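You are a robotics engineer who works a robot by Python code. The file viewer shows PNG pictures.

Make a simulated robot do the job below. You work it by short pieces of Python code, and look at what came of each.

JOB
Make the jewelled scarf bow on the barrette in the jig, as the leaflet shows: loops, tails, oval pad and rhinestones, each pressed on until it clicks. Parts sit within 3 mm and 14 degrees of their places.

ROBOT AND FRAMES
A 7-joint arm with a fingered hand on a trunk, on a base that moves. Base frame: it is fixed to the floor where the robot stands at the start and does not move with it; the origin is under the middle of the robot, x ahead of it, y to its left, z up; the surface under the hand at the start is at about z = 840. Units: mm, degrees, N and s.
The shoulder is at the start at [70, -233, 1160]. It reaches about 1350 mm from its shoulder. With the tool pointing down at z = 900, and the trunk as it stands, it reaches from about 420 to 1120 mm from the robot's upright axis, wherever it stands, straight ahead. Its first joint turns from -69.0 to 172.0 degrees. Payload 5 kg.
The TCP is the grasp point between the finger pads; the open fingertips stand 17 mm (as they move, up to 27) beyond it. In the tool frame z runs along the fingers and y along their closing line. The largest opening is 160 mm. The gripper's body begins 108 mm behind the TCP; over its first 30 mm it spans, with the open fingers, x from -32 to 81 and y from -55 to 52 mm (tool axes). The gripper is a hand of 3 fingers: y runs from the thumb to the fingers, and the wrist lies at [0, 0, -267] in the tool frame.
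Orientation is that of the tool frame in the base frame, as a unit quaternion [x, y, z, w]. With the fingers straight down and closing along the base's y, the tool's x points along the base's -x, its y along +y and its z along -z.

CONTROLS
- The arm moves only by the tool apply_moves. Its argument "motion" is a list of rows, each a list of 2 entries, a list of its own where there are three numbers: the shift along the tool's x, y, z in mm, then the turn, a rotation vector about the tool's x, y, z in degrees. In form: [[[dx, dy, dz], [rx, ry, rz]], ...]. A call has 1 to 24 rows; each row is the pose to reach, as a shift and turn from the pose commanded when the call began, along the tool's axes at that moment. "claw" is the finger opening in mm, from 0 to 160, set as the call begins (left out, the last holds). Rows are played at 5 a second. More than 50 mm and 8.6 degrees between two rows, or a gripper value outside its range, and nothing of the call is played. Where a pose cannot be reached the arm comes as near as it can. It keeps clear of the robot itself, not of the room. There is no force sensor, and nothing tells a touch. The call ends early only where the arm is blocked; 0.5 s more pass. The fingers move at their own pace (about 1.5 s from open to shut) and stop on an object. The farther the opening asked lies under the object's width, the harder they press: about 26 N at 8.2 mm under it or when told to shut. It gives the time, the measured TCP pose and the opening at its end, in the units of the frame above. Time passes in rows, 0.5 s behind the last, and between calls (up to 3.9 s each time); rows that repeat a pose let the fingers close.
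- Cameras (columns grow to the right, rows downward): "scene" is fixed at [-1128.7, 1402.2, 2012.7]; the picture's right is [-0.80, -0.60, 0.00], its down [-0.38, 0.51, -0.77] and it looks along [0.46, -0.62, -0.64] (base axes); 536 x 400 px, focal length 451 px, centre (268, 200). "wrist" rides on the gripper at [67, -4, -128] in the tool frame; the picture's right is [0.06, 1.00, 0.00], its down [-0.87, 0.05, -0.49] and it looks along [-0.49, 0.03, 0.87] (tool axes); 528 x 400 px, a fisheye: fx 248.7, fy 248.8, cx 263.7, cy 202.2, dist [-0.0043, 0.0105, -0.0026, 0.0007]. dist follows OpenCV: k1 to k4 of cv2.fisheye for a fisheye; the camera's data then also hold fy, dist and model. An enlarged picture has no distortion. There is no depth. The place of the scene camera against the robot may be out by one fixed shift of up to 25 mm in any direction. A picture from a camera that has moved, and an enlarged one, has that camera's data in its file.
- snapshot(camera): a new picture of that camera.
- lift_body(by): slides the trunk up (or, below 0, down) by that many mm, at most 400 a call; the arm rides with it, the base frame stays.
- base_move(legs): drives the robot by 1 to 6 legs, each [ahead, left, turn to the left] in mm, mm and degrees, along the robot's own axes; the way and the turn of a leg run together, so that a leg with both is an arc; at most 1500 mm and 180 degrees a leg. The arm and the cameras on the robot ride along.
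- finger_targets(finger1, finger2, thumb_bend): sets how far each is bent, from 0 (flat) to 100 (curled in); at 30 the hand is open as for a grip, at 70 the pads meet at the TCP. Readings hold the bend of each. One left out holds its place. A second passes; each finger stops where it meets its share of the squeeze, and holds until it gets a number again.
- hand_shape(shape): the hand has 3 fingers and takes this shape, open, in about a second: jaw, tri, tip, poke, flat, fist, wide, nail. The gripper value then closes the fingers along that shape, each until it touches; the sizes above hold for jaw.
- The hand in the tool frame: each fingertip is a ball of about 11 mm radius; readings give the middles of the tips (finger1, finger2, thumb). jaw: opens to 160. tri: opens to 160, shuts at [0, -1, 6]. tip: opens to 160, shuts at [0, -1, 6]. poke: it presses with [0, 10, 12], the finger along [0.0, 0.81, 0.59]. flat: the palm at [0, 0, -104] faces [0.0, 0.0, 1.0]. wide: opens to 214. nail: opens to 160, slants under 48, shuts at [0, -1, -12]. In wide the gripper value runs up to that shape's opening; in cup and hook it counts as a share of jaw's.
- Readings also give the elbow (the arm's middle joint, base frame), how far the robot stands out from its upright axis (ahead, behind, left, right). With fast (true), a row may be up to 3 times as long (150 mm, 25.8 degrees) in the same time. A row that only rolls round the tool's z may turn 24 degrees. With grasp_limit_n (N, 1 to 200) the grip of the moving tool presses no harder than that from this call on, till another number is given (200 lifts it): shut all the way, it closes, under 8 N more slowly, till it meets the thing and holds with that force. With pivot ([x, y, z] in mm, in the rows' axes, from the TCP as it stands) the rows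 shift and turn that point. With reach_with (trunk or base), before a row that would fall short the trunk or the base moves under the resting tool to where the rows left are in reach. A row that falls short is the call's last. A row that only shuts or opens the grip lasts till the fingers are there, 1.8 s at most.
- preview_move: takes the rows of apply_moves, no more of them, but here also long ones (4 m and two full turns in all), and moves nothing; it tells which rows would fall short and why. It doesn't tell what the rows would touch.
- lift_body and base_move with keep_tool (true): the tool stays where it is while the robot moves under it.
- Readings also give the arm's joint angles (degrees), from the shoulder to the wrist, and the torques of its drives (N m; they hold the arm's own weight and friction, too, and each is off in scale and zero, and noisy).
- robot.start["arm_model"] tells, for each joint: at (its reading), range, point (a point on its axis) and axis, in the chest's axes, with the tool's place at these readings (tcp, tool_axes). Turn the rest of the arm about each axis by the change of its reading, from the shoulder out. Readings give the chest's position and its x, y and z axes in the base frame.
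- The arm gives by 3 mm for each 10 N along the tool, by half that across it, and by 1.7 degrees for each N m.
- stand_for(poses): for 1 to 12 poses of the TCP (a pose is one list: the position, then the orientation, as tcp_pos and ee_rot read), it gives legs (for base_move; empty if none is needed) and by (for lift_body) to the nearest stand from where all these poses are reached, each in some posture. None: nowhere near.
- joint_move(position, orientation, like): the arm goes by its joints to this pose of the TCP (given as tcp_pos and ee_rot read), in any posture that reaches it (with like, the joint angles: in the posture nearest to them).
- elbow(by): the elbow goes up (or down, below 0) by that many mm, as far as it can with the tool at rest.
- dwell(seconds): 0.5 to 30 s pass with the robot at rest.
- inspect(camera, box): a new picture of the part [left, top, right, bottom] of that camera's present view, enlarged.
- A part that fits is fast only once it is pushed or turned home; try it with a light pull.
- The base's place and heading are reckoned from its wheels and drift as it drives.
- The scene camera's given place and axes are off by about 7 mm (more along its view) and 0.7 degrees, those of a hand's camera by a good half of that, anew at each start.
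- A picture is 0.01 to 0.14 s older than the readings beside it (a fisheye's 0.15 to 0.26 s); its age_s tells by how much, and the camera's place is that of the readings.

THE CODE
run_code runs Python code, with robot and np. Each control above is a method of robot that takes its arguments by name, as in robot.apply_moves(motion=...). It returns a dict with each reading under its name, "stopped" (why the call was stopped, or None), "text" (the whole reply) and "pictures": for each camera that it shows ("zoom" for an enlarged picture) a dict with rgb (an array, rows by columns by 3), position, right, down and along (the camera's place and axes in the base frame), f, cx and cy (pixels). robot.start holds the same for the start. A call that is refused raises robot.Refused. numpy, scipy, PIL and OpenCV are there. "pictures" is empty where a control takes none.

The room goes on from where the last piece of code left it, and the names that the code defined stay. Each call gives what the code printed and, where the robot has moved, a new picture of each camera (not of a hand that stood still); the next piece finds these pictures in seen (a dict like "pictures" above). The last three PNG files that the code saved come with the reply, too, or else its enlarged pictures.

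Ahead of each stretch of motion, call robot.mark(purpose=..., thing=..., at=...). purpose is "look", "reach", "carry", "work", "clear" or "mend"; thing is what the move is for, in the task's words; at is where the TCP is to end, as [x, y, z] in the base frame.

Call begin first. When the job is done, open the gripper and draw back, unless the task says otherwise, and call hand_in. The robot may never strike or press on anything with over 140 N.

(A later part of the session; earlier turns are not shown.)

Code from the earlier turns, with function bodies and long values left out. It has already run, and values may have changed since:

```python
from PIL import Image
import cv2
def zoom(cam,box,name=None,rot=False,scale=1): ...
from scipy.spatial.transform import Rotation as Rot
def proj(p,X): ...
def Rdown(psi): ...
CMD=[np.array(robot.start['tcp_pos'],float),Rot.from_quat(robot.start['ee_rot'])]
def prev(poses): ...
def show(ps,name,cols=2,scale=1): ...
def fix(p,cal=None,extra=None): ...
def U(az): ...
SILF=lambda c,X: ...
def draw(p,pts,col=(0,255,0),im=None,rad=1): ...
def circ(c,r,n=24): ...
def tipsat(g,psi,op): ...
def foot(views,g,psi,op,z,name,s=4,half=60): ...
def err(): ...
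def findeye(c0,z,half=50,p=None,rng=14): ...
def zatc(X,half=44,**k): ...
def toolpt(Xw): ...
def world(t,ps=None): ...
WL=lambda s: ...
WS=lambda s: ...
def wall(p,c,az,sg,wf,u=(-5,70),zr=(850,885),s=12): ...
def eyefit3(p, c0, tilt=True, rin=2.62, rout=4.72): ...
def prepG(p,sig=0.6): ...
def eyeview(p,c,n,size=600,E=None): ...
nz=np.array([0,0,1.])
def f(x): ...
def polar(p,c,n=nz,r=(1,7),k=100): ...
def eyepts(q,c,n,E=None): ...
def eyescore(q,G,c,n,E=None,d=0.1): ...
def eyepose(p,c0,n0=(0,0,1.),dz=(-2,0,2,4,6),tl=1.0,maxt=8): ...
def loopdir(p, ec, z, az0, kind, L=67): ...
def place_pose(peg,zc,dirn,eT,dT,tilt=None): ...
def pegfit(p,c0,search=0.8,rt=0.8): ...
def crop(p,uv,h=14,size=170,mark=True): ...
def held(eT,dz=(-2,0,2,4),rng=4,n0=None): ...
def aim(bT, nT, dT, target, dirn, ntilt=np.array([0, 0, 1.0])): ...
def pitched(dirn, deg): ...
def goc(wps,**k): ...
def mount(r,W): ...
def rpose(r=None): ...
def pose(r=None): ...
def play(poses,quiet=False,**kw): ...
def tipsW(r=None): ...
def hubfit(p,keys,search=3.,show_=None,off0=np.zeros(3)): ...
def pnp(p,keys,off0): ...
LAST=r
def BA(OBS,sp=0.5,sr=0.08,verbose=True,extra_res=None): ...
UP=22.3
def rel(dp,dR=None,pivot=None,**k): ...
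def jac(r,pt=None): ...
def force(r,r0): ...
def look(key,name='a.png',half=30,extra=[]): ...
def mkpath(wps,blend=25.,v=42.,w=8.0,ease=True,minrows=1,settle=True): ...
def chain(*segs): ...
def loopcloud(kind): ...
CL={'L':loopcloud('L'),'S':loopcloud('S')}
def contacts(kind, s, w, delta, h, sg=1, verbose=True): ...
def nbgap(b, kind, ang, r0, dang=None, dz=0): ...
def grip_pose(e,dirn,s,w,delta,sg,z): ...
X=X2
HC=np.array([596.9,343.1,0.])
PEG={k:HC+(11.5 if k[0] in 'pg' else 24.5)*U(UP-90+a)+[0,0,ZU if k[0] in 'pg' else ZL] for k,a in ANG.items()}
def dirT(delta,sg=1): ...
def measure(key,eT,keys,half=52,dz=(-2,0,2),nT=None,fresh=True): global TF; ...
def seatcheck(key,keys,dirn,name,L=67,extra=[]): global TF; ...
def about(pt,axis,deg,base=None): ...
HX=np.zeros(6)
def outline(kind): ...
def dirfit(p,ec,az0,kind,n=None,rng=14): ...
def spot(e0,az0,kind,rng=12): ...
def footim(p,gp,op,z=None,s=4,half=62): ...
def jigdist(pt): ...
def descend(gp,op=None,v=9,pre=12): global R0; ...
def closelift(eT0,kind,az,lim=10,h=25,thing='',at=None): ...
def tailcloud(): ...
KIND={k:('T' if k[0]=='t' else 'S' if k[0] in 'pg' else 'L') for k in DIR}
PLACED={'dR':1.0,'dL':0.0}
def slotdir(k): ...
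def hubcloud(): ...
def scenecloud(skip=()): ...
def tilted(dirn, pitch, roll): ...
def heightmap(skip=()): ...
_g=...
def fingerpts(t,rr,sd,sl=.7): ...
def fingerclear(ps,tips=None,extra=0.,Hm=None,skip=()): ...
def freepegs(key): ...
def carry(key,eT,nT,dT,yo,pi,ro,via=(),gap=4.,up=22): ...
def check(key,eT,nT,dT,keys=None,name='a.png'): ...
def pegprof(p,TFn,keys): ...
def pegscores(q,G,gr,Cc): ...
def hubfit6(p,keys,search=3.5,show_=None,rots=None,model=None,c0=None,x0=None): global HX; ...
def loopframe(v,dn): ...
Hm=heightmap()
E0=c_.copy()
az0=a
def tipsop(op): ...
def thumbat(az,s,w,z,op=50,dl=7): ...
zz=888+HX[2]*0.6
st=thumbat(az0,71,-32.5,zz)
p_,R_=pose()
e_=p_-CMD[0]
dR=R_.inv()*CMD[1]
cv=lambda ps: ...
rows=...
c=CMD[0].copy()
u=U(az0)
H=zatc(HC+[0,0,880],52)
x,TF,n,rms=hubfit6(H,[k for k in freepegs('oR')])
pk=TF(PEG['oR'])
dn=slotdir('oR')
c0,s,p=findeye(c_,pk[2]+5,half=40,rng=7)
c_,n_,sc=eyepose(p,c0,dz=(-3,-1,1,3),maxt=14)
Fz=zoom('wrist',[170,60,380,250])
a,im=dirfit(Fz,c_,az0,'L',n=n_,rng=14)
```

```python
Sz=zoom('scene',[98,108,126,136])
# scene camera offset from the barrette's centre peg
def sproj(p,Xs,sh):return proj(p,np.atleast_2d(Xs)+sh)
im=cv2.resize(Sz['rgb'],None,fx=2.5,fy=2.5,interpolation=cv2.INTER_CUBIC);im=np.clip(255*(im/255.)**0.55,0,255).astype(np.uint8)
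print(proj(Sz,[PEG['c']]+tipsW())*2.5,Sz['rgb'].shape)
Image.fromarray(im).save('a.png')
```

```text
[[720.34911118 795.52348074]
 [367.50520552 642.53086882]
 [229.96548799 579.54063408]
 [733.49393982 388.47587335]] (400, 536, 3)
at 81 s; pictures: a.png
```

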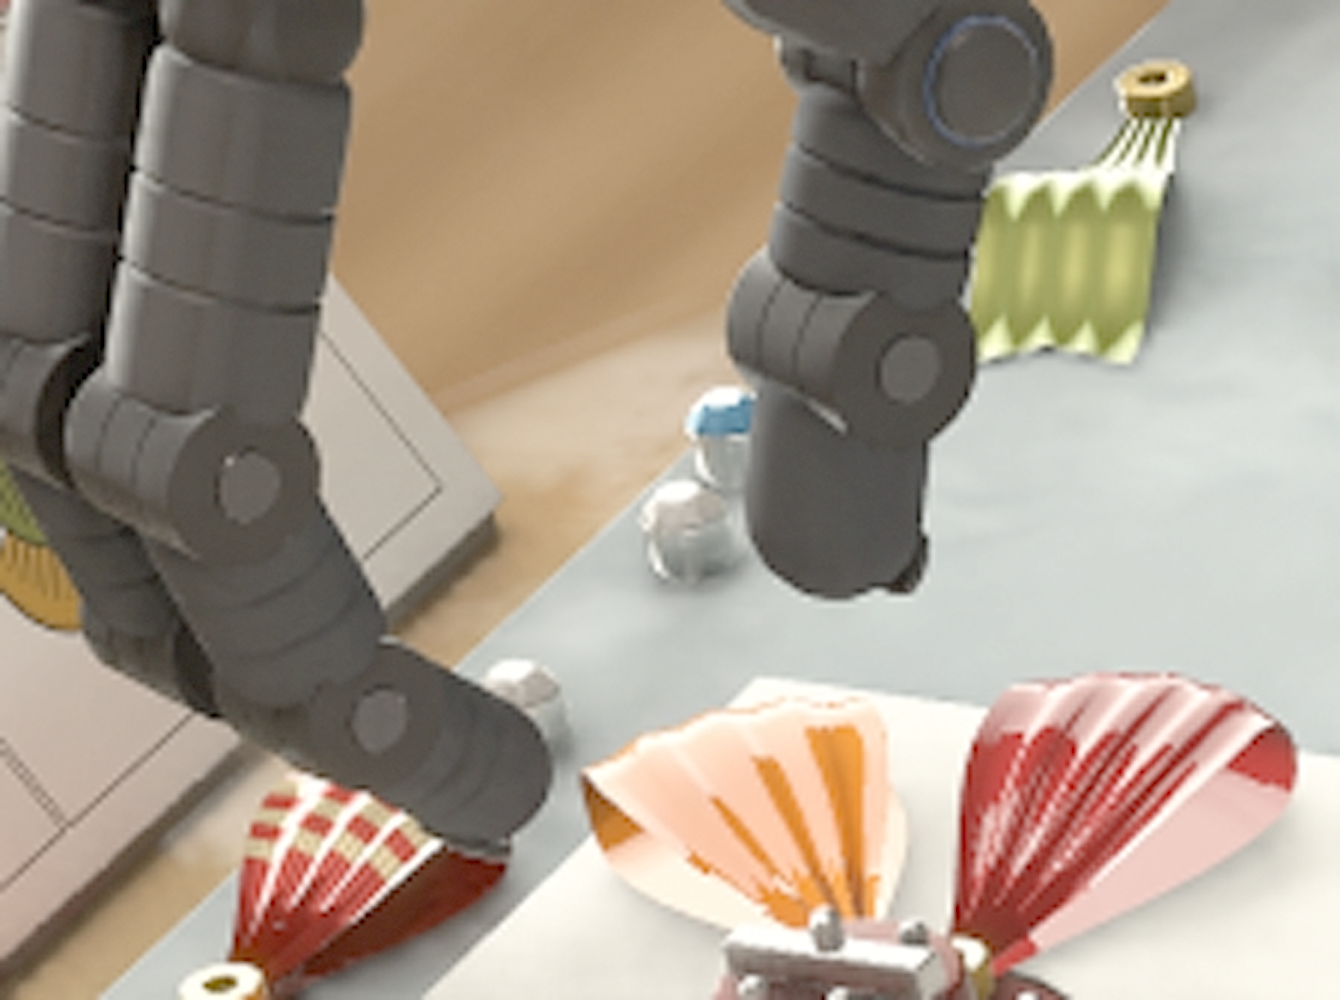

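```python
EXTRA=[]
_sc=scenecloud
def scenecloud(skip=()):return np.vstack([_sc(skip)]+EXTRA)
def fingerpts(t,rr,sd):
    t=np.array(t,float);sl=.9 if sd>0 else .55;ax=np.array([0,sd*np.sin(sl),-np.cos(sl)]);n0=[1.5,12.6] if sd>0 else [-8,14.3]
    return np.vstack([t+ax*u+rr*_g for u in(0,10,20)]+[np.array([t+[x,n0[0],n0[1]]+ax*u for x in(-6,-3,0,3,6) for u in(0,3,6,9,12)])])
def Rtilt(az,delta,pitch,roll):
    return Rot.align_vectors([tilted(az,pitch,roll)],[nz])[0]*Rdown(az+180+delta)
def presspose(pt,az,delta,pitch,roll,tips=None,Hm=None,finger=0):
    # pose with the given finger over pt, just touching the height map
    tips=tips or LAST['fingertips'];R=Rtilt(az,delta,pitch,roll);sd=1 if finger<2 else -1
    W=R.apply(fingerpts(tips[finger],11 if finger<2 else 11.7,sd));low=W[W[:,2]<W[:,2].min()+0.3].mean(0)
    p=np.array(pt,float)-low;cl=fingerclear((p,R),tips,Hm=Hm);p[2]-=cl[finger]
    return (p,R),cl-cl[finger]
az1=a
nl=tilted(az1,-4.4,0)
EXTRA=[np.r_[c_[:2],pk[2]-0.3]+(Rot.align_vectors([nl],[nz])[0]*Rot.from_euler('z',az1,degrees=True)).apply(CL['L'])]
Hm=heightmap()
for pi,ro in((15,-5),(18,-6),(22,-6)):
    ps,cl=presspose(c_+18*U(az1),az1,7,pi,ro,Hm=Hm);print(pi,ro,np.round(ps[0],1),cl)
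ps,cl=presspose(c_+18*U(az1),az1,7,18,-6,Hm=Hm)
print(prev([ps])['text'].split('\n')[0])
robot.mark(purpose='mend',thing='orange loop',at=[float(v) for v in ps[0]])
r=goc([(ps[0]+[6,-2,16],ps[1]),(ps[0]+[0,0,5],ps[1])],v=12,w=6,blend=6)
def nailW(f=0):
    p,R=pose();W=p+R.apply(fingerpts(LAST['fingertips'][f],11 if f<2 else 11.7,1 if f<2 else -1));return W[W[:,2]<W[:,2].min()+0.3].mean(0)
def loopstate(key,c_,az,kind='L',dz=(-3,-1,1,3),name='a.png',rng=5,scene=True):
    global TF
    H=zatc(HC+[0,0,880],52);x,TF,n,rms=hubfit6(H,freepegs(key));pk=TF(PEG[key]);dn=slotdir(key)
    c0,s,p=findeye(c_,c_[2],half=40,rng=rng);c_,n_,sc=eyepose(p,c0,dz=dz,maxt=8)
    Fz=zatc(c_+22*U(az),80);a,im=dirfit(Fz,c_,az,kind,n=nz if c_[2]<pk[2]+3 else n_,rng=10)
    print('hub',np.round(x,2),round(rms,2),'| eyelet top',loopframe(c_-pk,dn),'n',loopframe(n_,dn),'yaw %.1f'%((a-dn+180)%360-180),'| nail',loopframe(nailW()-c_,a))
    show([eyeview(p,c_,n_,528),im]+([zoom('scene',[102,112,136,144])] if scene else []),name,cols=3);return c_,n_,a
c_,n_,az1=loopstate('oR',c_,az1)
```

```text
15 -5 [636.7 285.5 904.4] [ 0.   0.  13.3]
18 -6 [635.5 286.5 905.8] [ 0.   1.5 15.1]
22 -6 [633.7 287.2 907. ] [ 0.   3.6 15.9]
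every row is in reach
t 82.3 tcp [635.1 286.2 911.4] psi 167.2 err [-1.4  1.6  2.5] rot err [ 0.19 -0.2  -0.16] w 49.6 stop None
  tips [[15.1, 35.1, 6.2], [-15.5, 35.4, 7.4], [-0.6, -37.1, 4.8]] bend [58.0, 58.0, 57.0]
  q [126.3, -18.7, -114.6, 94.3, -68.9, 22.2, 122.3] tq [39.05, 13.99, 11.08, -9.83, -0.97, -0.35, 0.04]
hub [-1.49  1.17 -0.27 -0.11 -0.2  -0.21] 0.25 | eyelet top [-0.53 -2.6   1.58] n [ 0.04 -0.07  1.  ] yaw 15.6 | nail [16.4  -3.67  8.55]
at 82 s; pictures: scene, wrist, a.png
```

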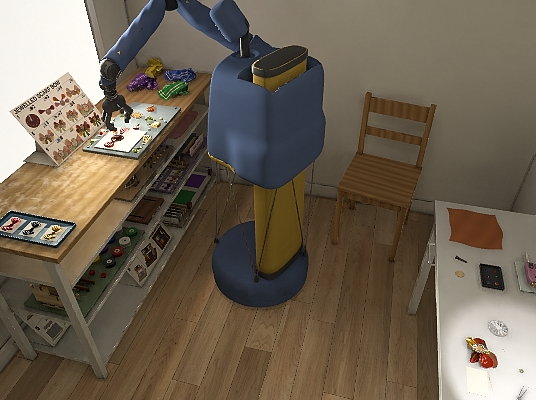

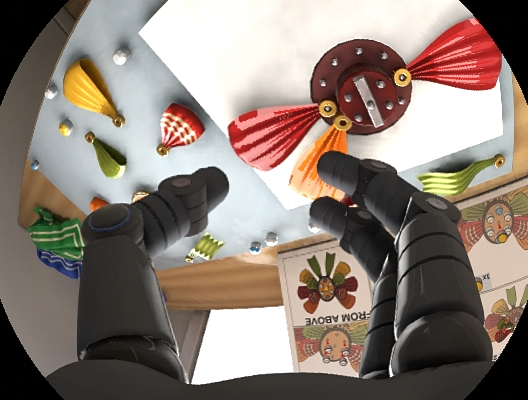

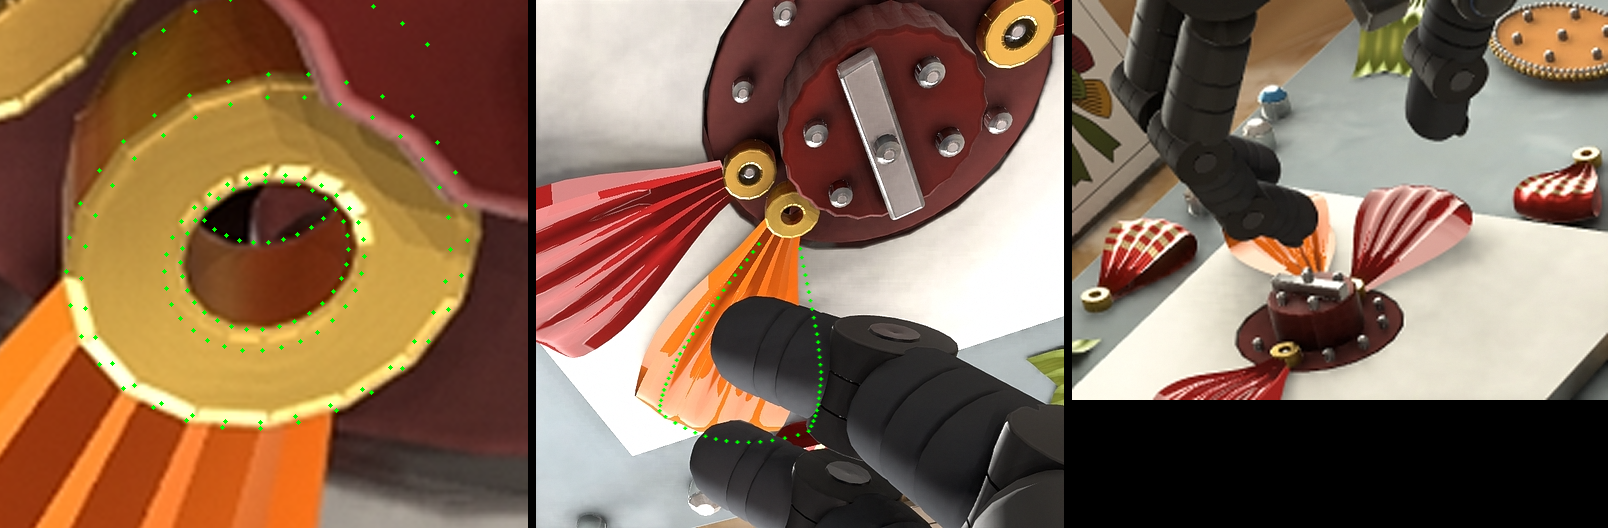

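```python
pk=TF(PEG['oR']);dn=slotdir('oR');az1=dn+8.5
c_=pk-2.45*U(dn)-3.73*U(dn+90)+[0,0,5.7]
EXTRA=[c_-[0,0,6]+(Rot.align_vectors([nl],[nz])[0]*Rot.from_euler('z',az1,degrees=True)).apply(CL['L'])];Hm=heightmap()
cl=fingerclear(pose(),Hm=Hm);nw=loopframe(nailW()-c_,az1);print(cl,nw)
R0=dict(LAST);c=CMD[0]-nw[1]*U(az1+90)
r=play([(c-[0,0,z],CMD[1]) for z in(2,4.5,cl[0]+1.5,cl[0]+1.5)]);print(force(LAST,R0))
def peek(key,name='a.png',extra=[]):
    H=zatc(HC+[0,0,880],52);p=zatc(PEG[key],26);S=zoom('scene',[106,116,132,140]);show([H,p,S]+extra,name,cols=3)
peek('oR')
```

```text
[ 5.3  6.9 21.3] [18.79 -0.77  4.43]
t 83.6 tcp [636.3 287.2 905.2] psi 167.0 err [-0.5  1.9  3.1] rot err [-0.23 -0.02  0.  ] w 49.7 stop None
  tips [[14.6, 33.3, 6.6], [-15.5, 35.4, 7.4], [-0.6, -37.1, 4.8]] bend [58.0, 58.0, 57.0]
  q [125.6, -18.6, -114.7, 94.4, -68.5, 21.5, 122.6] tq [37.74, 12.87, 9.59, -9.44, -0.94, -0.04, 0.2]
[0.2 0.8 2.7]
at 84 s; pictures: scene, wrist, a.png
```

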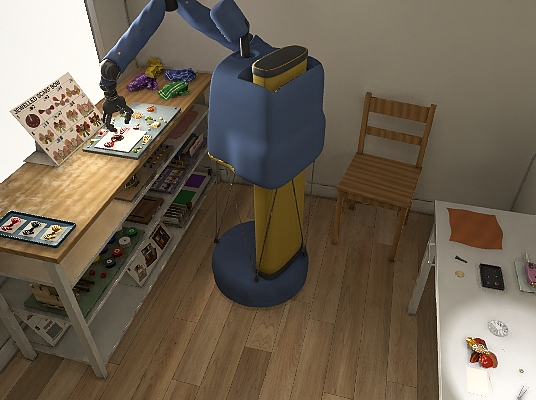

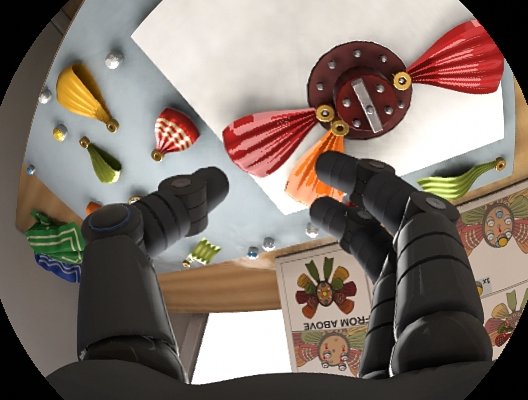

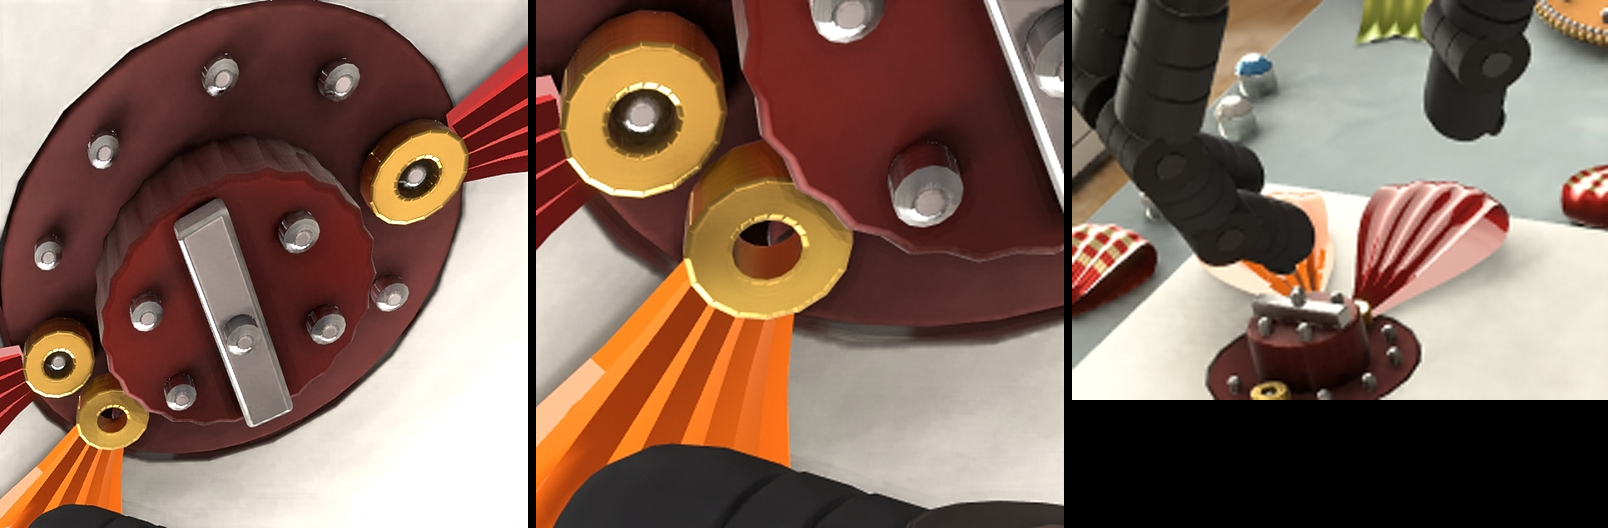

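```python
v=2.5*U(dn)+3.2*U(dn+90);c=CMD[0].copy()
r=play([(c+v*f,CMD[1]) for f in(.3,.65,1,1)]);print(force(LAST,R0))
def eyeat(key,h,c0=None,rng=6,name='a.png'):
    global TF
    H=zatc(HC+[0,0,880],52);x,TF,n,rms=hubfit6(H,freepegs(key));pk=TF(PEG[key]);dn=slotdir(key)
    c,s,p=findeye(pk if c0 is None else c0,pk[2]+h,half=26,rng=rng)
    print('hub',np.round(x,2),round(rms,2),'eyelet at that height',loopframe(c-pk,dn),round(s,1))
    im=draw(p,np.r_[circ(c,2.6),circ(c,5)]);im=draw(p,[pk],(255,0,255),im,3)
    show([H,im,zoom('scene',[106,116,132,140])],name,cols=3);return c
c1=eyeat('oR',5.7)
```

```text
t 85.1 tcp [639.9 289.7 904.8] psi 167.0 err [-0.6  2.9  2.7] rot err [-0.22  0.09 -0.01] w 49.4 stop None
  tips [[14.6, 33.3, 6.6], [-15.5, 35.4, 7.4], [-0.6, -37.1, 4.8]] bend [58.0, 58.0, 57.0]
  q [125.5, -18.6, -114.9, 93.8, -68.5, 21.7, 121.9] tq [36.77, 13.11, 9.6, -9.79, -0.55, -0.6, 0.02]
[-1.8 -0.5  4.7]
hub [-0.89 -0.33  0.62 -0.    0.1  -0.05] 0.26 eyelet at that height [-1.33 -3.52  5.7 ] 14.9
at 85 s; pictures: scene, wrist, a.png
```

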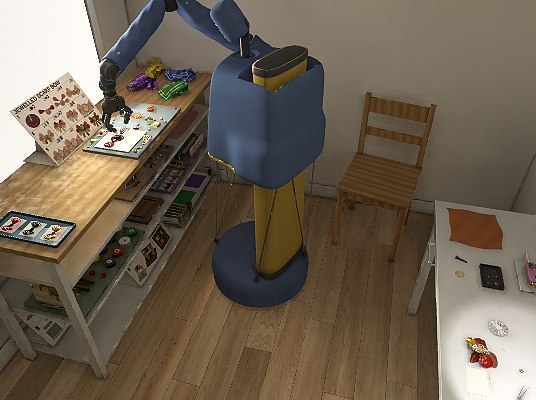

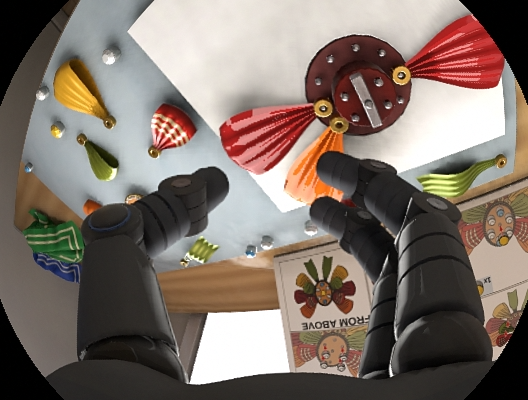

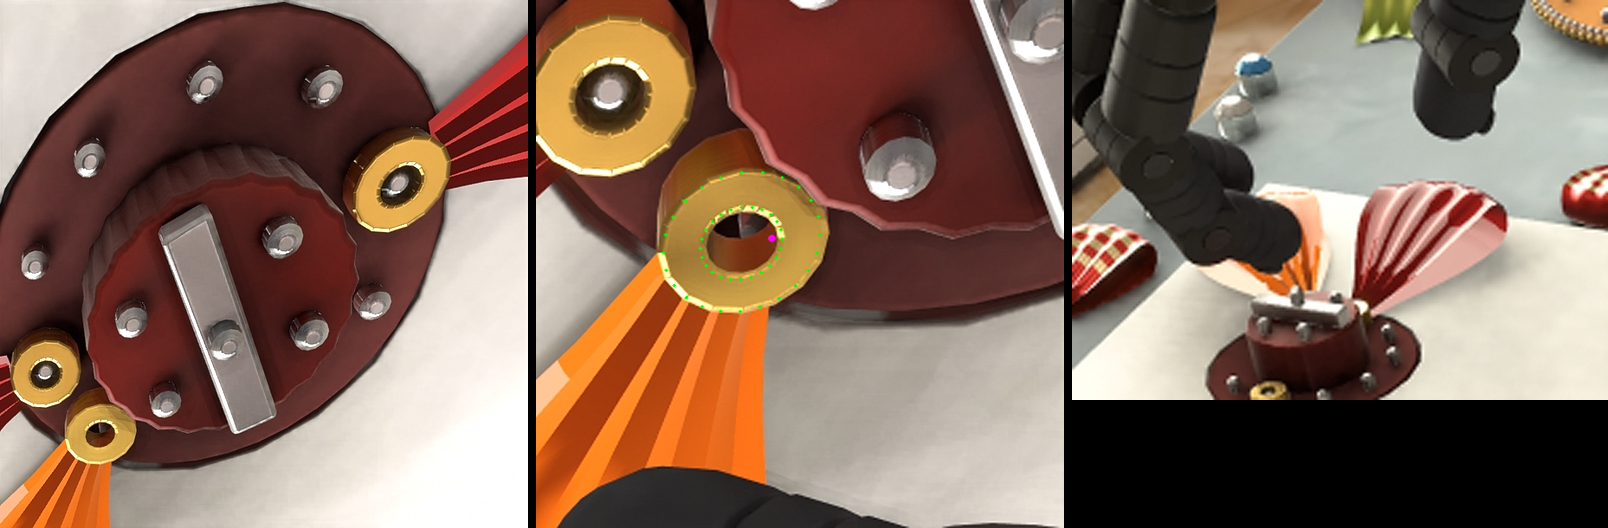

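```python
def thumbpose(center,az,delta=0,pitch=0,roll=22,tip=None):
    R=Rtilt(az,delta,pitch,roll);return (np.array(center)-R.apply(tip or LAST['fingertips'][2]),R)
def thumbW():return tipsW()[2]
pk=TF(PEG['oR'])
c_=c1.copy();EXTRA=[c_-[0,0,6]+(Rot.align_vectors([nl],[nz])[0]*Rot.from_euler('z',az1,degrees=True)).apply(CL['L'])];Hm=heightmap()
ps=thumbpose(c_+5.5*U(az1)+[0,0,11.7+5],az1,0,0,24);print(np.round(ps[0],1),fingerclear(ps,Hm=Hm))
print(prev([ps])['text'].split('\n')[0])
p_,R_=pose()
robot.mark(purpose='mend',thing='orange loop',at=[float(v) for v in ps[0]-[0,0,6]])
r=goc([(p_+[0,0,18],R_),(ps[0]+[0,0,16],ps[1]),ps],v=16,w=7,blend=8)
c1=eyeat('oR',5.7,c1);print(loopframe(thumbW()-c1,az1))
```

```text
[630.6 356.2 914.4] [43.7 43.8  0.8]
every row is in reach
t 88.3 tcp [630.5 357.8 912.6] psi 158.4 err [-1.6  2.7  1.3] rot err [-0.03 -0.25 -0.17] w 49.9 stop None
  tips [[15.7, 36.3, 6.2], [-15.5, 35.4, 7.4], [-0.6, -37.1, 4.8]] bend [57.0, 58.0, 57.0]
  q [114.9, -1.8, -106.6, 103.8, -48.8, 4.5, 131.6] tq [45.23, 8.19, 18.54, -8.06, 0.5, -0.33, 0.1]
hub [-0.72  0.88 -1.39 -0.22 -0.03 -0.04] 0.24 eyelet at that height [-8.19 -2.    5.7 ] 4.9
[11.9  -3.17 15.99]
at 88 s; pictures: scene, wrist, a.png
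```

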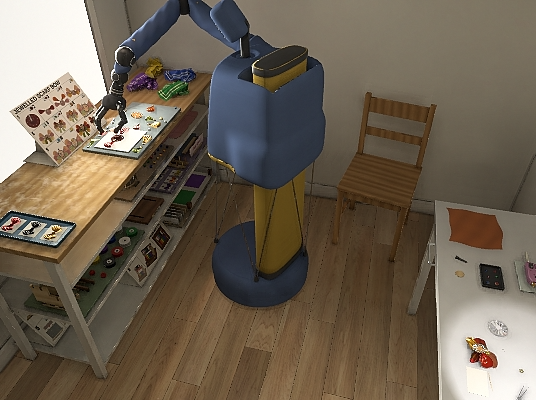

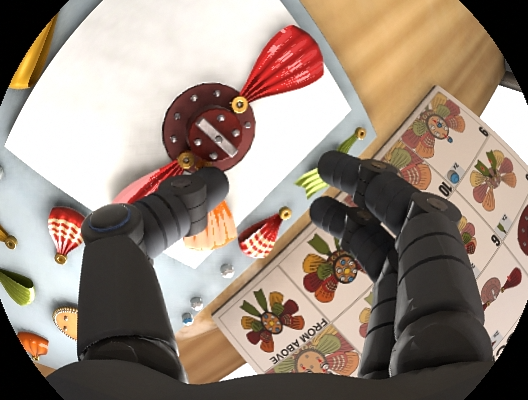

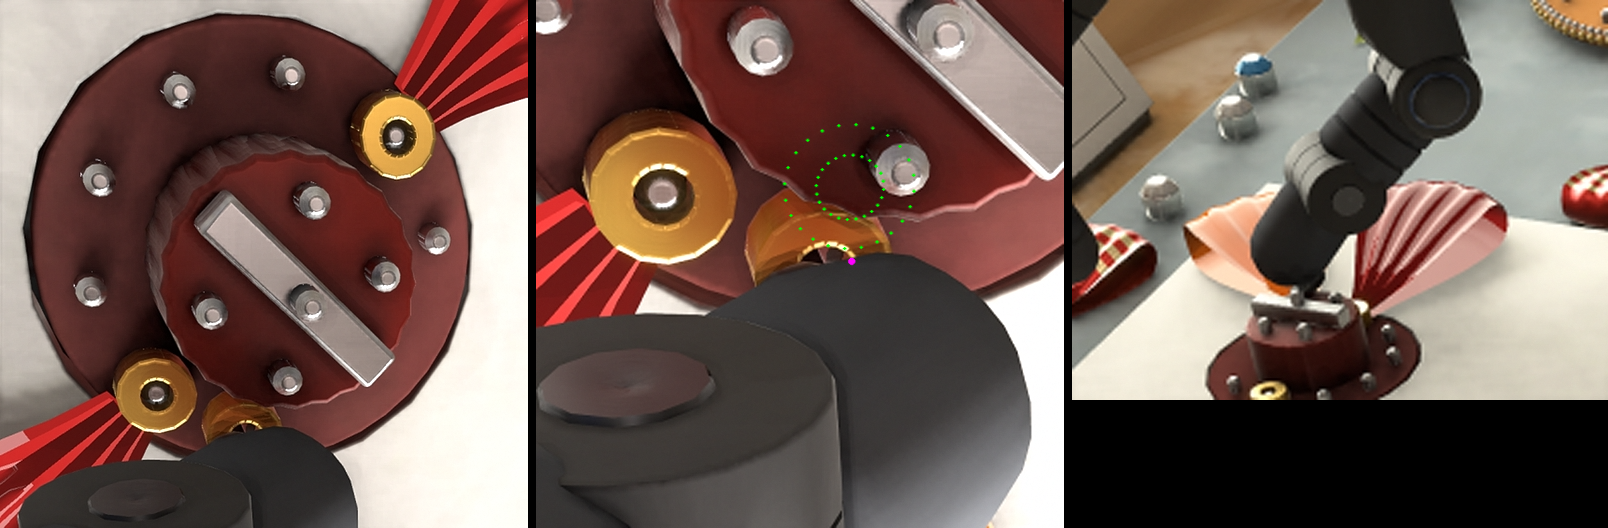

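```python
R0=dict(LAST);c=CMD[0]+1.0*U(dn)
r=play([(c-[0,0,z],CMD[1]) for z in(2,4.5,6,6)]);print(force(LAST,R0))
p_a=zatc(TF(PEG['oR'])+[0,0,4],26)
v=1.4*U(dn)+3.6*U(dn+90);c=CMD[0].copy()
r=play([(c+v*f,CMD[1]) for f in(.3,.65,1,1)]);print(force(LAST,R0))
H=zatc(HC+[0,0,880],52);x,TF,n,rms=hubfit6(H,freepegs('oR'));pk=TF(PEG['oR']);print(np.round(x,2),loopframe(thumbW()-pk,dn))
p=zatc(pk+[0,0,4],26);im=draw(p,circ(pk+[0,0,5.7],5.4));im=draw(p,circ(pk+[0,0,1.3],5.4),(255,0,255),im)
show([p_a,im,zoom('scene',[106,116,132,140])],'a.png',cols=3)
```

```text
t 89.4 tcp [632.1 355.3 909. ] psi 158.1 err [-0.8  0.7  3.7] rot err [ 0.38 -0.15  0.18] w 48.5 stop None
  tips [[15.7, 36.3, 6.2], [-15.5, 35.4, 7.4], [0.6, -34.4, 4.7]] bend [57.0, 58.0, 58.0]
  q [114.7, -1.9, -106.8, 103.5, -48.9, 4.6, 131.4] tq [41.99, 5.31, 13.91, -5.91, 0.22, -0.42, 0.05]
[-1.4 -2.3  8.3]
t 90.5 tcp [634.8 358.5 911.2] psi 158.2 err [-1.1  1.4  5.9] rot err [ 0.46 -0.26  0.04] w 49.1 stop None
  tips [[15.7, 36.3, 6.2], [-15.5, 35.4, 7.4], [-0.1, -36.6, 4.8]] bend [57.0, 58.0, 58.0]
  q [114.7, -2.2, -106.7, 102.8, -49.1, 5.0, 131.2] tq [42.08, 5.95, 12.13, -6.07, -0.1, -0.55, 0.08]
[-2.4 -1.8  9.2]
[ 0.    0.57  0.7   0.05  0.37 -0.04] [ 4.78  0.78 19.55]
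at 91 s; pictures: scene, wrist, a.png
```

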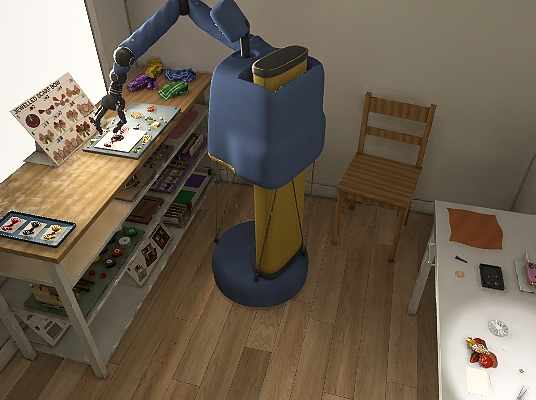

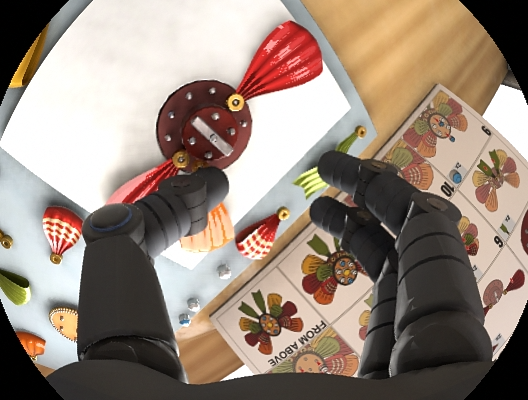

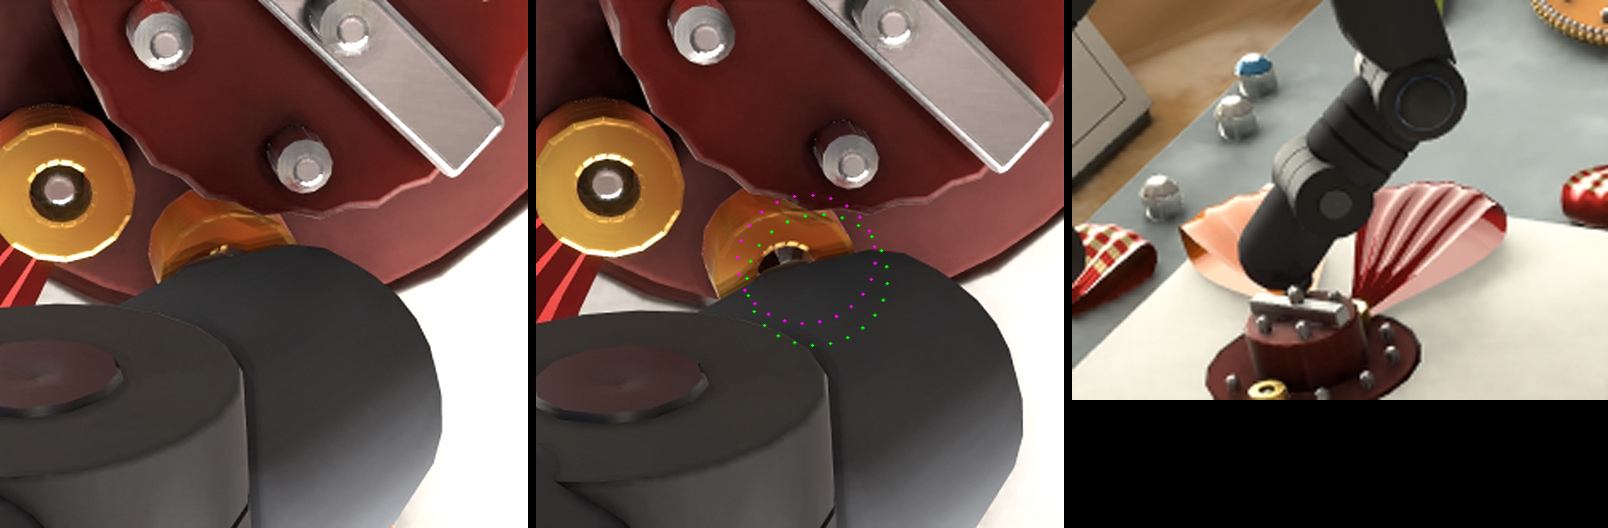

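```python
c=CMD[0].copy();v=-5.2*U(dn+90)-0.3*U(dn)
r=play([(c+[0,0,5.5],CMD[1]),(c+[0,0,6.5]+v*.6,CMD[1]),(c+[0,0,5]+v,CMD[1]),(c+[0,0,2]+v,CMD[1]),(c+[0,0,0.5]+v,CMD[1]),(c+[0,0,0.5]+v,CMD[1])]);print(force(LAST,R0))
def thumblook(key,extra=[]):
    global TF
    H=zatc(HC+[0,0,880],52);x,TF,n,rms=hubfit6(H,freepegs(key));pk=TF(PEG[key]);print(np.round(x,2),'thumb',loopframe(thumbW()-pk,slotdir(key)))
    p=zatc(pk+[0,0,4],26);im=draw(p,circ(pk+[0,0,5.7],5.4));im=draw(p,circ(pk+[0,0,1.3],5.4),(255,0,255),im)
    show([im,zoom('scene',[106,116,132,140]),zoom('wrist',[130,100,290,290])]+extra,'a.png',cols=3)
thumblook('oR')
```

```text
t 92.3 tcp [632.2 354.1 908.6] psi 158.2 err [-0.9  1.4  2.8] rot err [ 0.46 -0.26  0.04] w 49.1 stop None
  tips [[15.7, 36.3, 6.2], [-15.5, 35.4, 7.4], [-0.1, -36.5, 4.7]] bend [57.0, 58.0, 58.0]
  q [114.7, -1.8, -106.9, 103.7, -48.9, 4.7, 131.4] tq [41.31, 4.68, 13.22, -5.55, 0.61, -0.39, 0.04]
[-1.3 -3.7  9.8]
[-0.66 -0.7  -0.47 -0.25  0.12  0.24] thumb [ 4.99 -5.71 18.38]
at 92 s; pictures: scene, wrist, a.png
```

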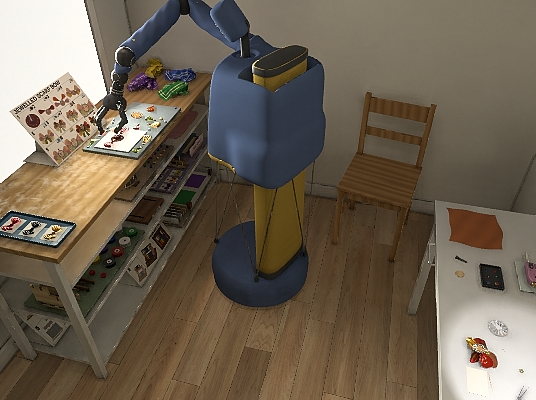

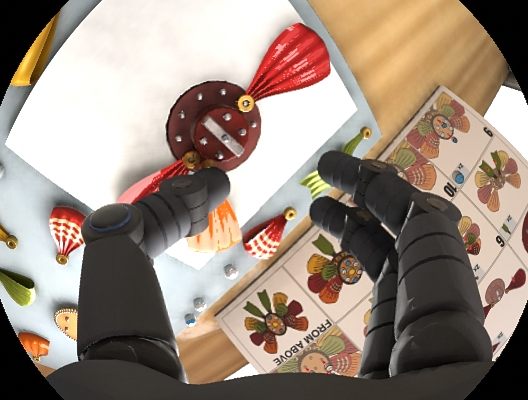

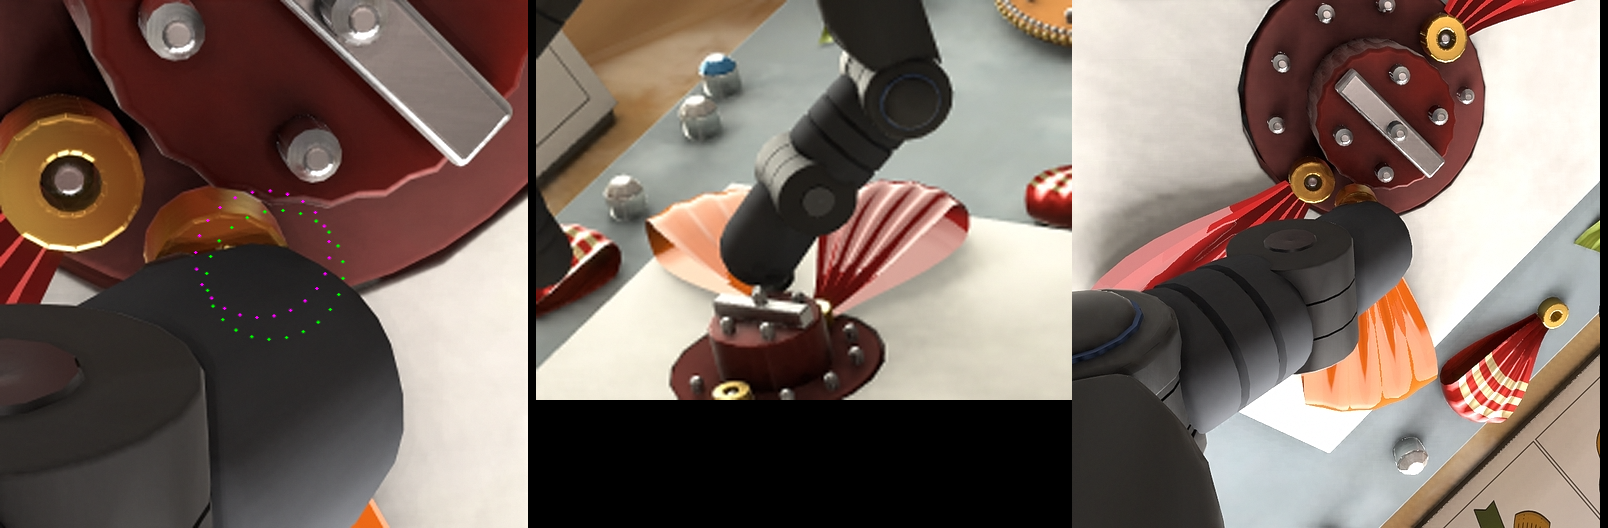

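```python
v=1.0*U(dn)+5*U(dn+90)+[0,0,0.8];c=CMD[0].copy()
r=play([(c+v*f,CMD[1]) for f in(.25,.55,.85,1,1)]);print(force(LAST,R0))
thumblook('oR')
```

```text
t 93.8 tcp [634.9 357.9 912.3] psi 158.2 err [-1.6  1.4  5.7] rot err [ 0.59 -0.17  0.06] w 48.9 stop None
  tips [[15.7, 36.3, 6.2], [-15.5, 35.4, 7.4], [0.8, -38.2, 5.6]] bend [57.0, 58.0, 58.0]
  q [114.8, -2.1, -106.8, 102.8, -49.1, 5.3, 131.2] tq [41.35, 5.82, 13.75, -8.07, 0.33, -1.08, 0.13]
[-4.2 -4.3  9.8]
[ 0.28 -0.11  1.63 -0.23  0.45  0.2 ] thumb [ 4.7  -2.77 19.46]
at 94 s; pictures: scene, wrist, a.png
```

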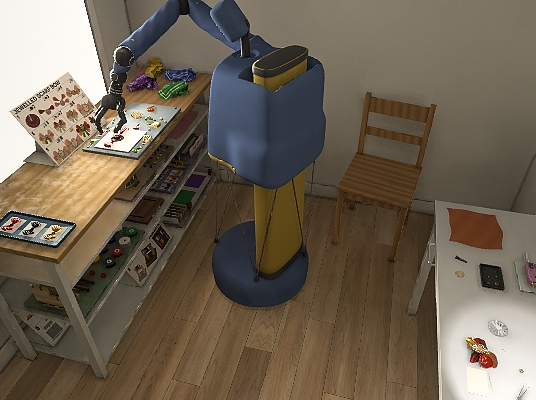

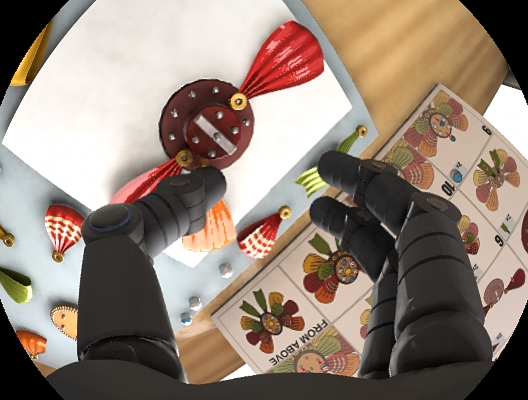

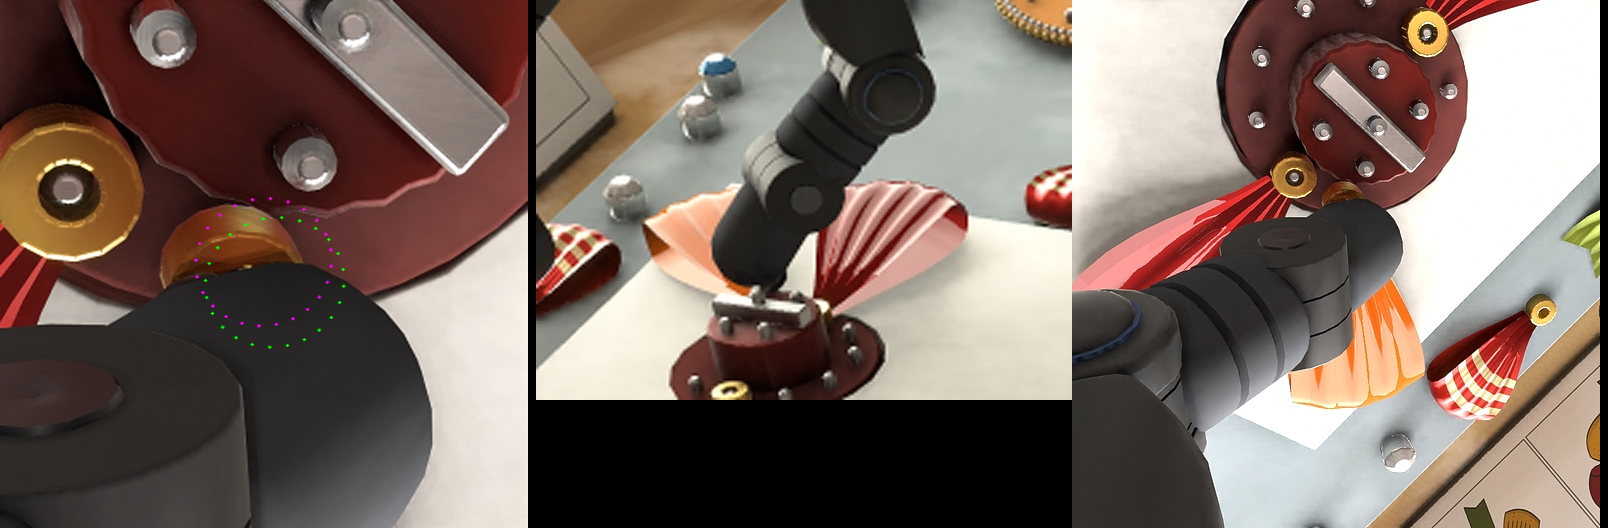

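```python
gp=grip_pose(pk-3*U(dn+90),dn+12,50,0,14,1,908)
robot.mark(purpose='mend',thing='orange loop',at=[float(v) for v in gp[0]-[0,0,21]])
p_,R_=pose()
r=goc([(p_+[0,0,16],R_),(gp[0]+[0,0,8],gp[1]),gp],v=16,w=7,blend=8)
c_,n_,az1=loopstate('oR',pk-3*U(dn+90)+[0,0,6],dn+12)
```

```text
t 95.6 tcp [664.1 317.7 903.3] psi 176.2 err [-2.5  4.1  1.7] rot err [-0.07  0.24 -0.17] w 48.8 stop None
  tips [[15.7, 36.3, 6.2], [-15.5, 35.4, 7.4], [-0.4, -36.8, 4.9]] bend [57.0, 58.0, 58.0]
  q [120.6, -12.1, -115.2, 87.7, -58.0, 30.9, 106.0] tq [44.45, 10.92, 13.56, -9.59, -0.48, -0.09, 0.1]
hub [-1.39 -0.14 -0.3  -0.31 -0.32  0.5 ] 0.39 | eyelet top [-0.1  -0.06  1.93] n [-0.04 -0.04  1.  ] yaw 5.0 | nail [20.46 36.24 11.21]
at 96 s; pictures: scene, wrist, a.png
```

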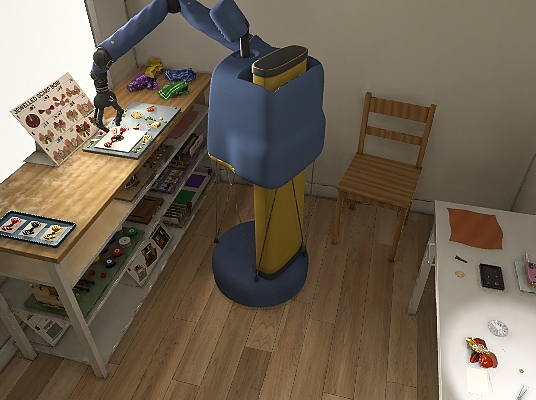

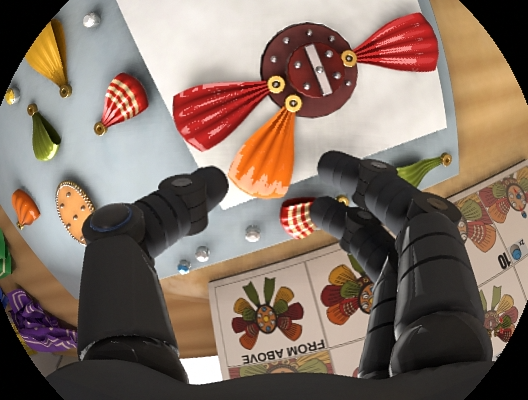

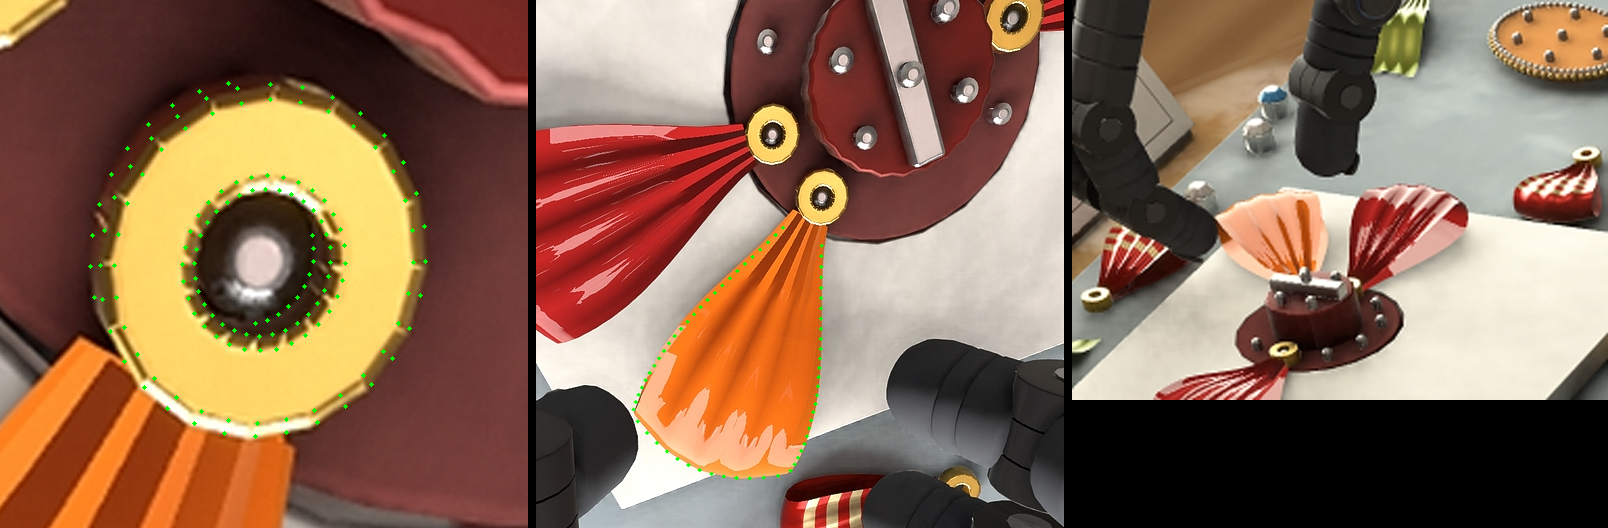

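```python
for k in('oR','dR','dL'):
    pk_=TF(PEG[k]);res=[]
    for half in(26,40):
        c0,s,p=findeye(pk_,pk_[2]+1.3,half=half,rng=2);cc,nn,sc=eyepose(p,c0,dz=(-3,-1,1,3),maxt=3);res.append(np.round(cc-pk_,2))
    print(k,res)
ims=[]
for k in('oR','dR'):
    p=zatc(TF(PEG[k]),22);ims.append(crop(p,proj(fix(p),TF(PEG[k]))[0],130,600,False))
show(ims,'a.png')
```

```text
oR [array([-0.09,  0.08,  1.49]), array([-0.01,  0.11,  0.88])]
dR [array([-0.11, -0.05,  2.71]), array([-0.04, -0.02,  2.6 ])]
dL [array([-0.18,  0.4 ,  0.36]), array([-0.15,  0.5 ,  0.16])]
at 96 s; pictures: a.png
```

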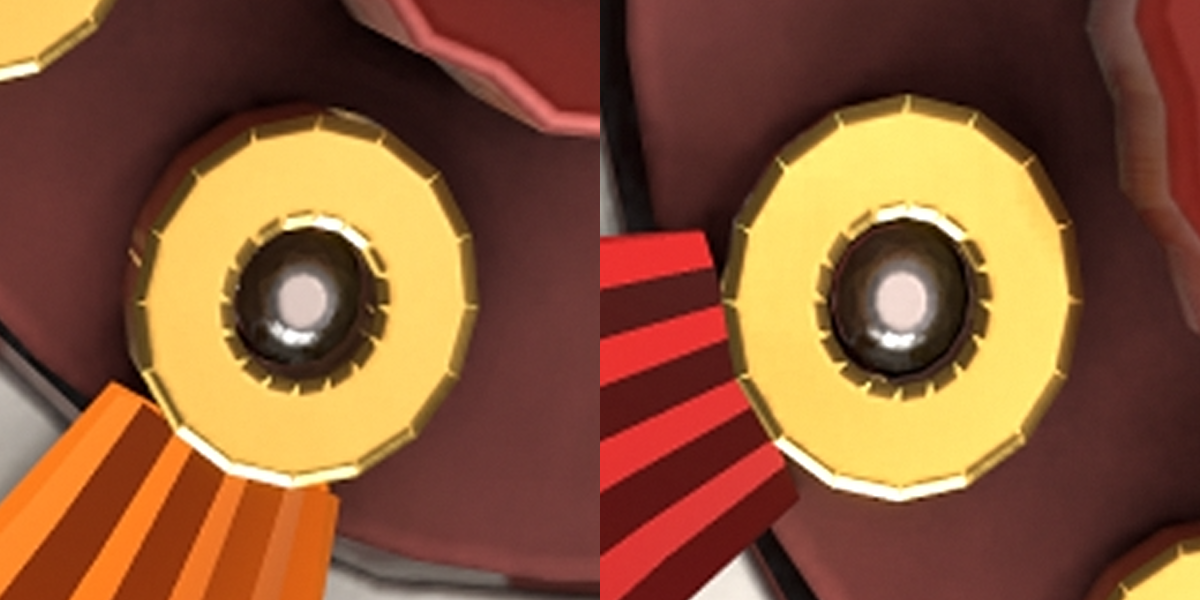

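```python
def fingerpts(t,rr,sd):
    t=np.array(t,float);sl=.9 if sd>0 else .55;ax=np.array([0,sd*np.sin(sl),-np.cos(sl)]);n0=[1.5,12.6] if sd>0 else [-9.5,12.8]
    return np.vstack([t+ax*u+rr*_g for u in(0,10,20)]+[np.array([t+[x,n0[0],n0[1]]+ax*u for x in(-7,-3.5,0,3.5,7) for u in(0,3,6,9,12)])])
EXTRA=[];PLACED['oR']=5.0;Hm=heightmap();pk=TF(PEG['oR']);dn=slotdir('oR');az1=dn+5
def fingerpose(center,az,delta,pitch,roll,f=0,tips=None):
    R=Rtilt(az,delta,pitch,roll);return (np.array(center)-R.apply((tips or LAST['fingertips'])[f]),R)
ctr=pk+33*U(az1)+29.5*U(az1+90);ctr[2]=pk[2]-4.7+14.2
ps=fingerpose(ctr,az1,16,3,-20);print(np.round(ps[0],1),fingerclear(ps,Hm=Hm),[loopframe(ps[0]+ps[1].apply(t)-pk,az1) for t in LAST['fingertips']])
Bq=np.array([33,29.5,14.2]);print('gap',np.linalg.norm(CL['L']-Bq,axis=1).min()-11)
print(prev([ps])['text'].split('\n')[0])
robot.mark(purpose='work',thing='orange loop',at=[float(v) for v in ps[0]])
r=goc([(ps[0]+[0,0,14],ps[1]),ps],v=10,w=7,blend=6)
def yawnow(key,az0,name='a.png',rng=8):
    global TF
    H=zatc(HC+[0,0,880],52);x,TF,n,rms=hubfit6(H,freepegs(key));pk=TF(PEG[key]);dn=slotdir(key)
    Fz=zatc(pk+25*U(dn),85);a,im=dirfit(Fz,pk+[0,0,1.3],az0,KIND[key],rng=rng)
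    print('hub',np.round(x,2),round(rms,2),'yaw %.2f'%((a-dn+180)%360-180),'world %.2f'%a,'tips',[loopframe(t-pk+[0,0,4.7],a).tolist() for t in tipsW()])
    show([im,zoom('scene',[102,112,136,144])],name);return a
az1=yawnow('oR',az1)
```

```text
[670.7 310.2 898.8] [ 1.4 -0.9 27.9] [array([33. , 29.5,  9.5]), array([63.33, 36.62,  7.22]), array([ 67.95, -31.61,  34.96])]
gap 2.06937151776663
would fall short: row 1 (row 1: joint 2, 5 at its end (1 is at the shoulder); short by 1.0 mm and 4.0 degrees; no clear posture reaches the last pose from here; it does with the base 100.0 mm ahead and 0.0 to the left; it does with the tool turned by [12.0, 8.0, -4.0] degrees about the base axes; with reach_with the robot looks for a place from which the rows are in reach)
t 97.5 tcp [670.7 309.4 908.1] psi 172.2 err [-3.   2.2 10.9] rot err [-3.92 -0.69 -0.76] w 48.8 stop None
  tips [[15.7, 36.3, 6.2], [-15.5, 35.4, 7.4], [-0.4, -36.8, 4.9]] bend [57.0, 58.0, 58.0]
  q [117.1, -23.0, -115.7, 69.5, -83.2, 39.6, 90.7] tq [43.08, 11.95, 10.35, -10.94, -0.86, 0.16, -0.11]
hub [ 0.44 -1.95  0.73 -0.19  0.03  0.45] 0.26 yaw 4.80 world -24.45 tips [[31.84, 29.98, 25.01], [62.02, 37.76, 22.92], [68.06, -32.11, 45.91]]
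at 98 s; pictures: scene, wrist, a.png
```

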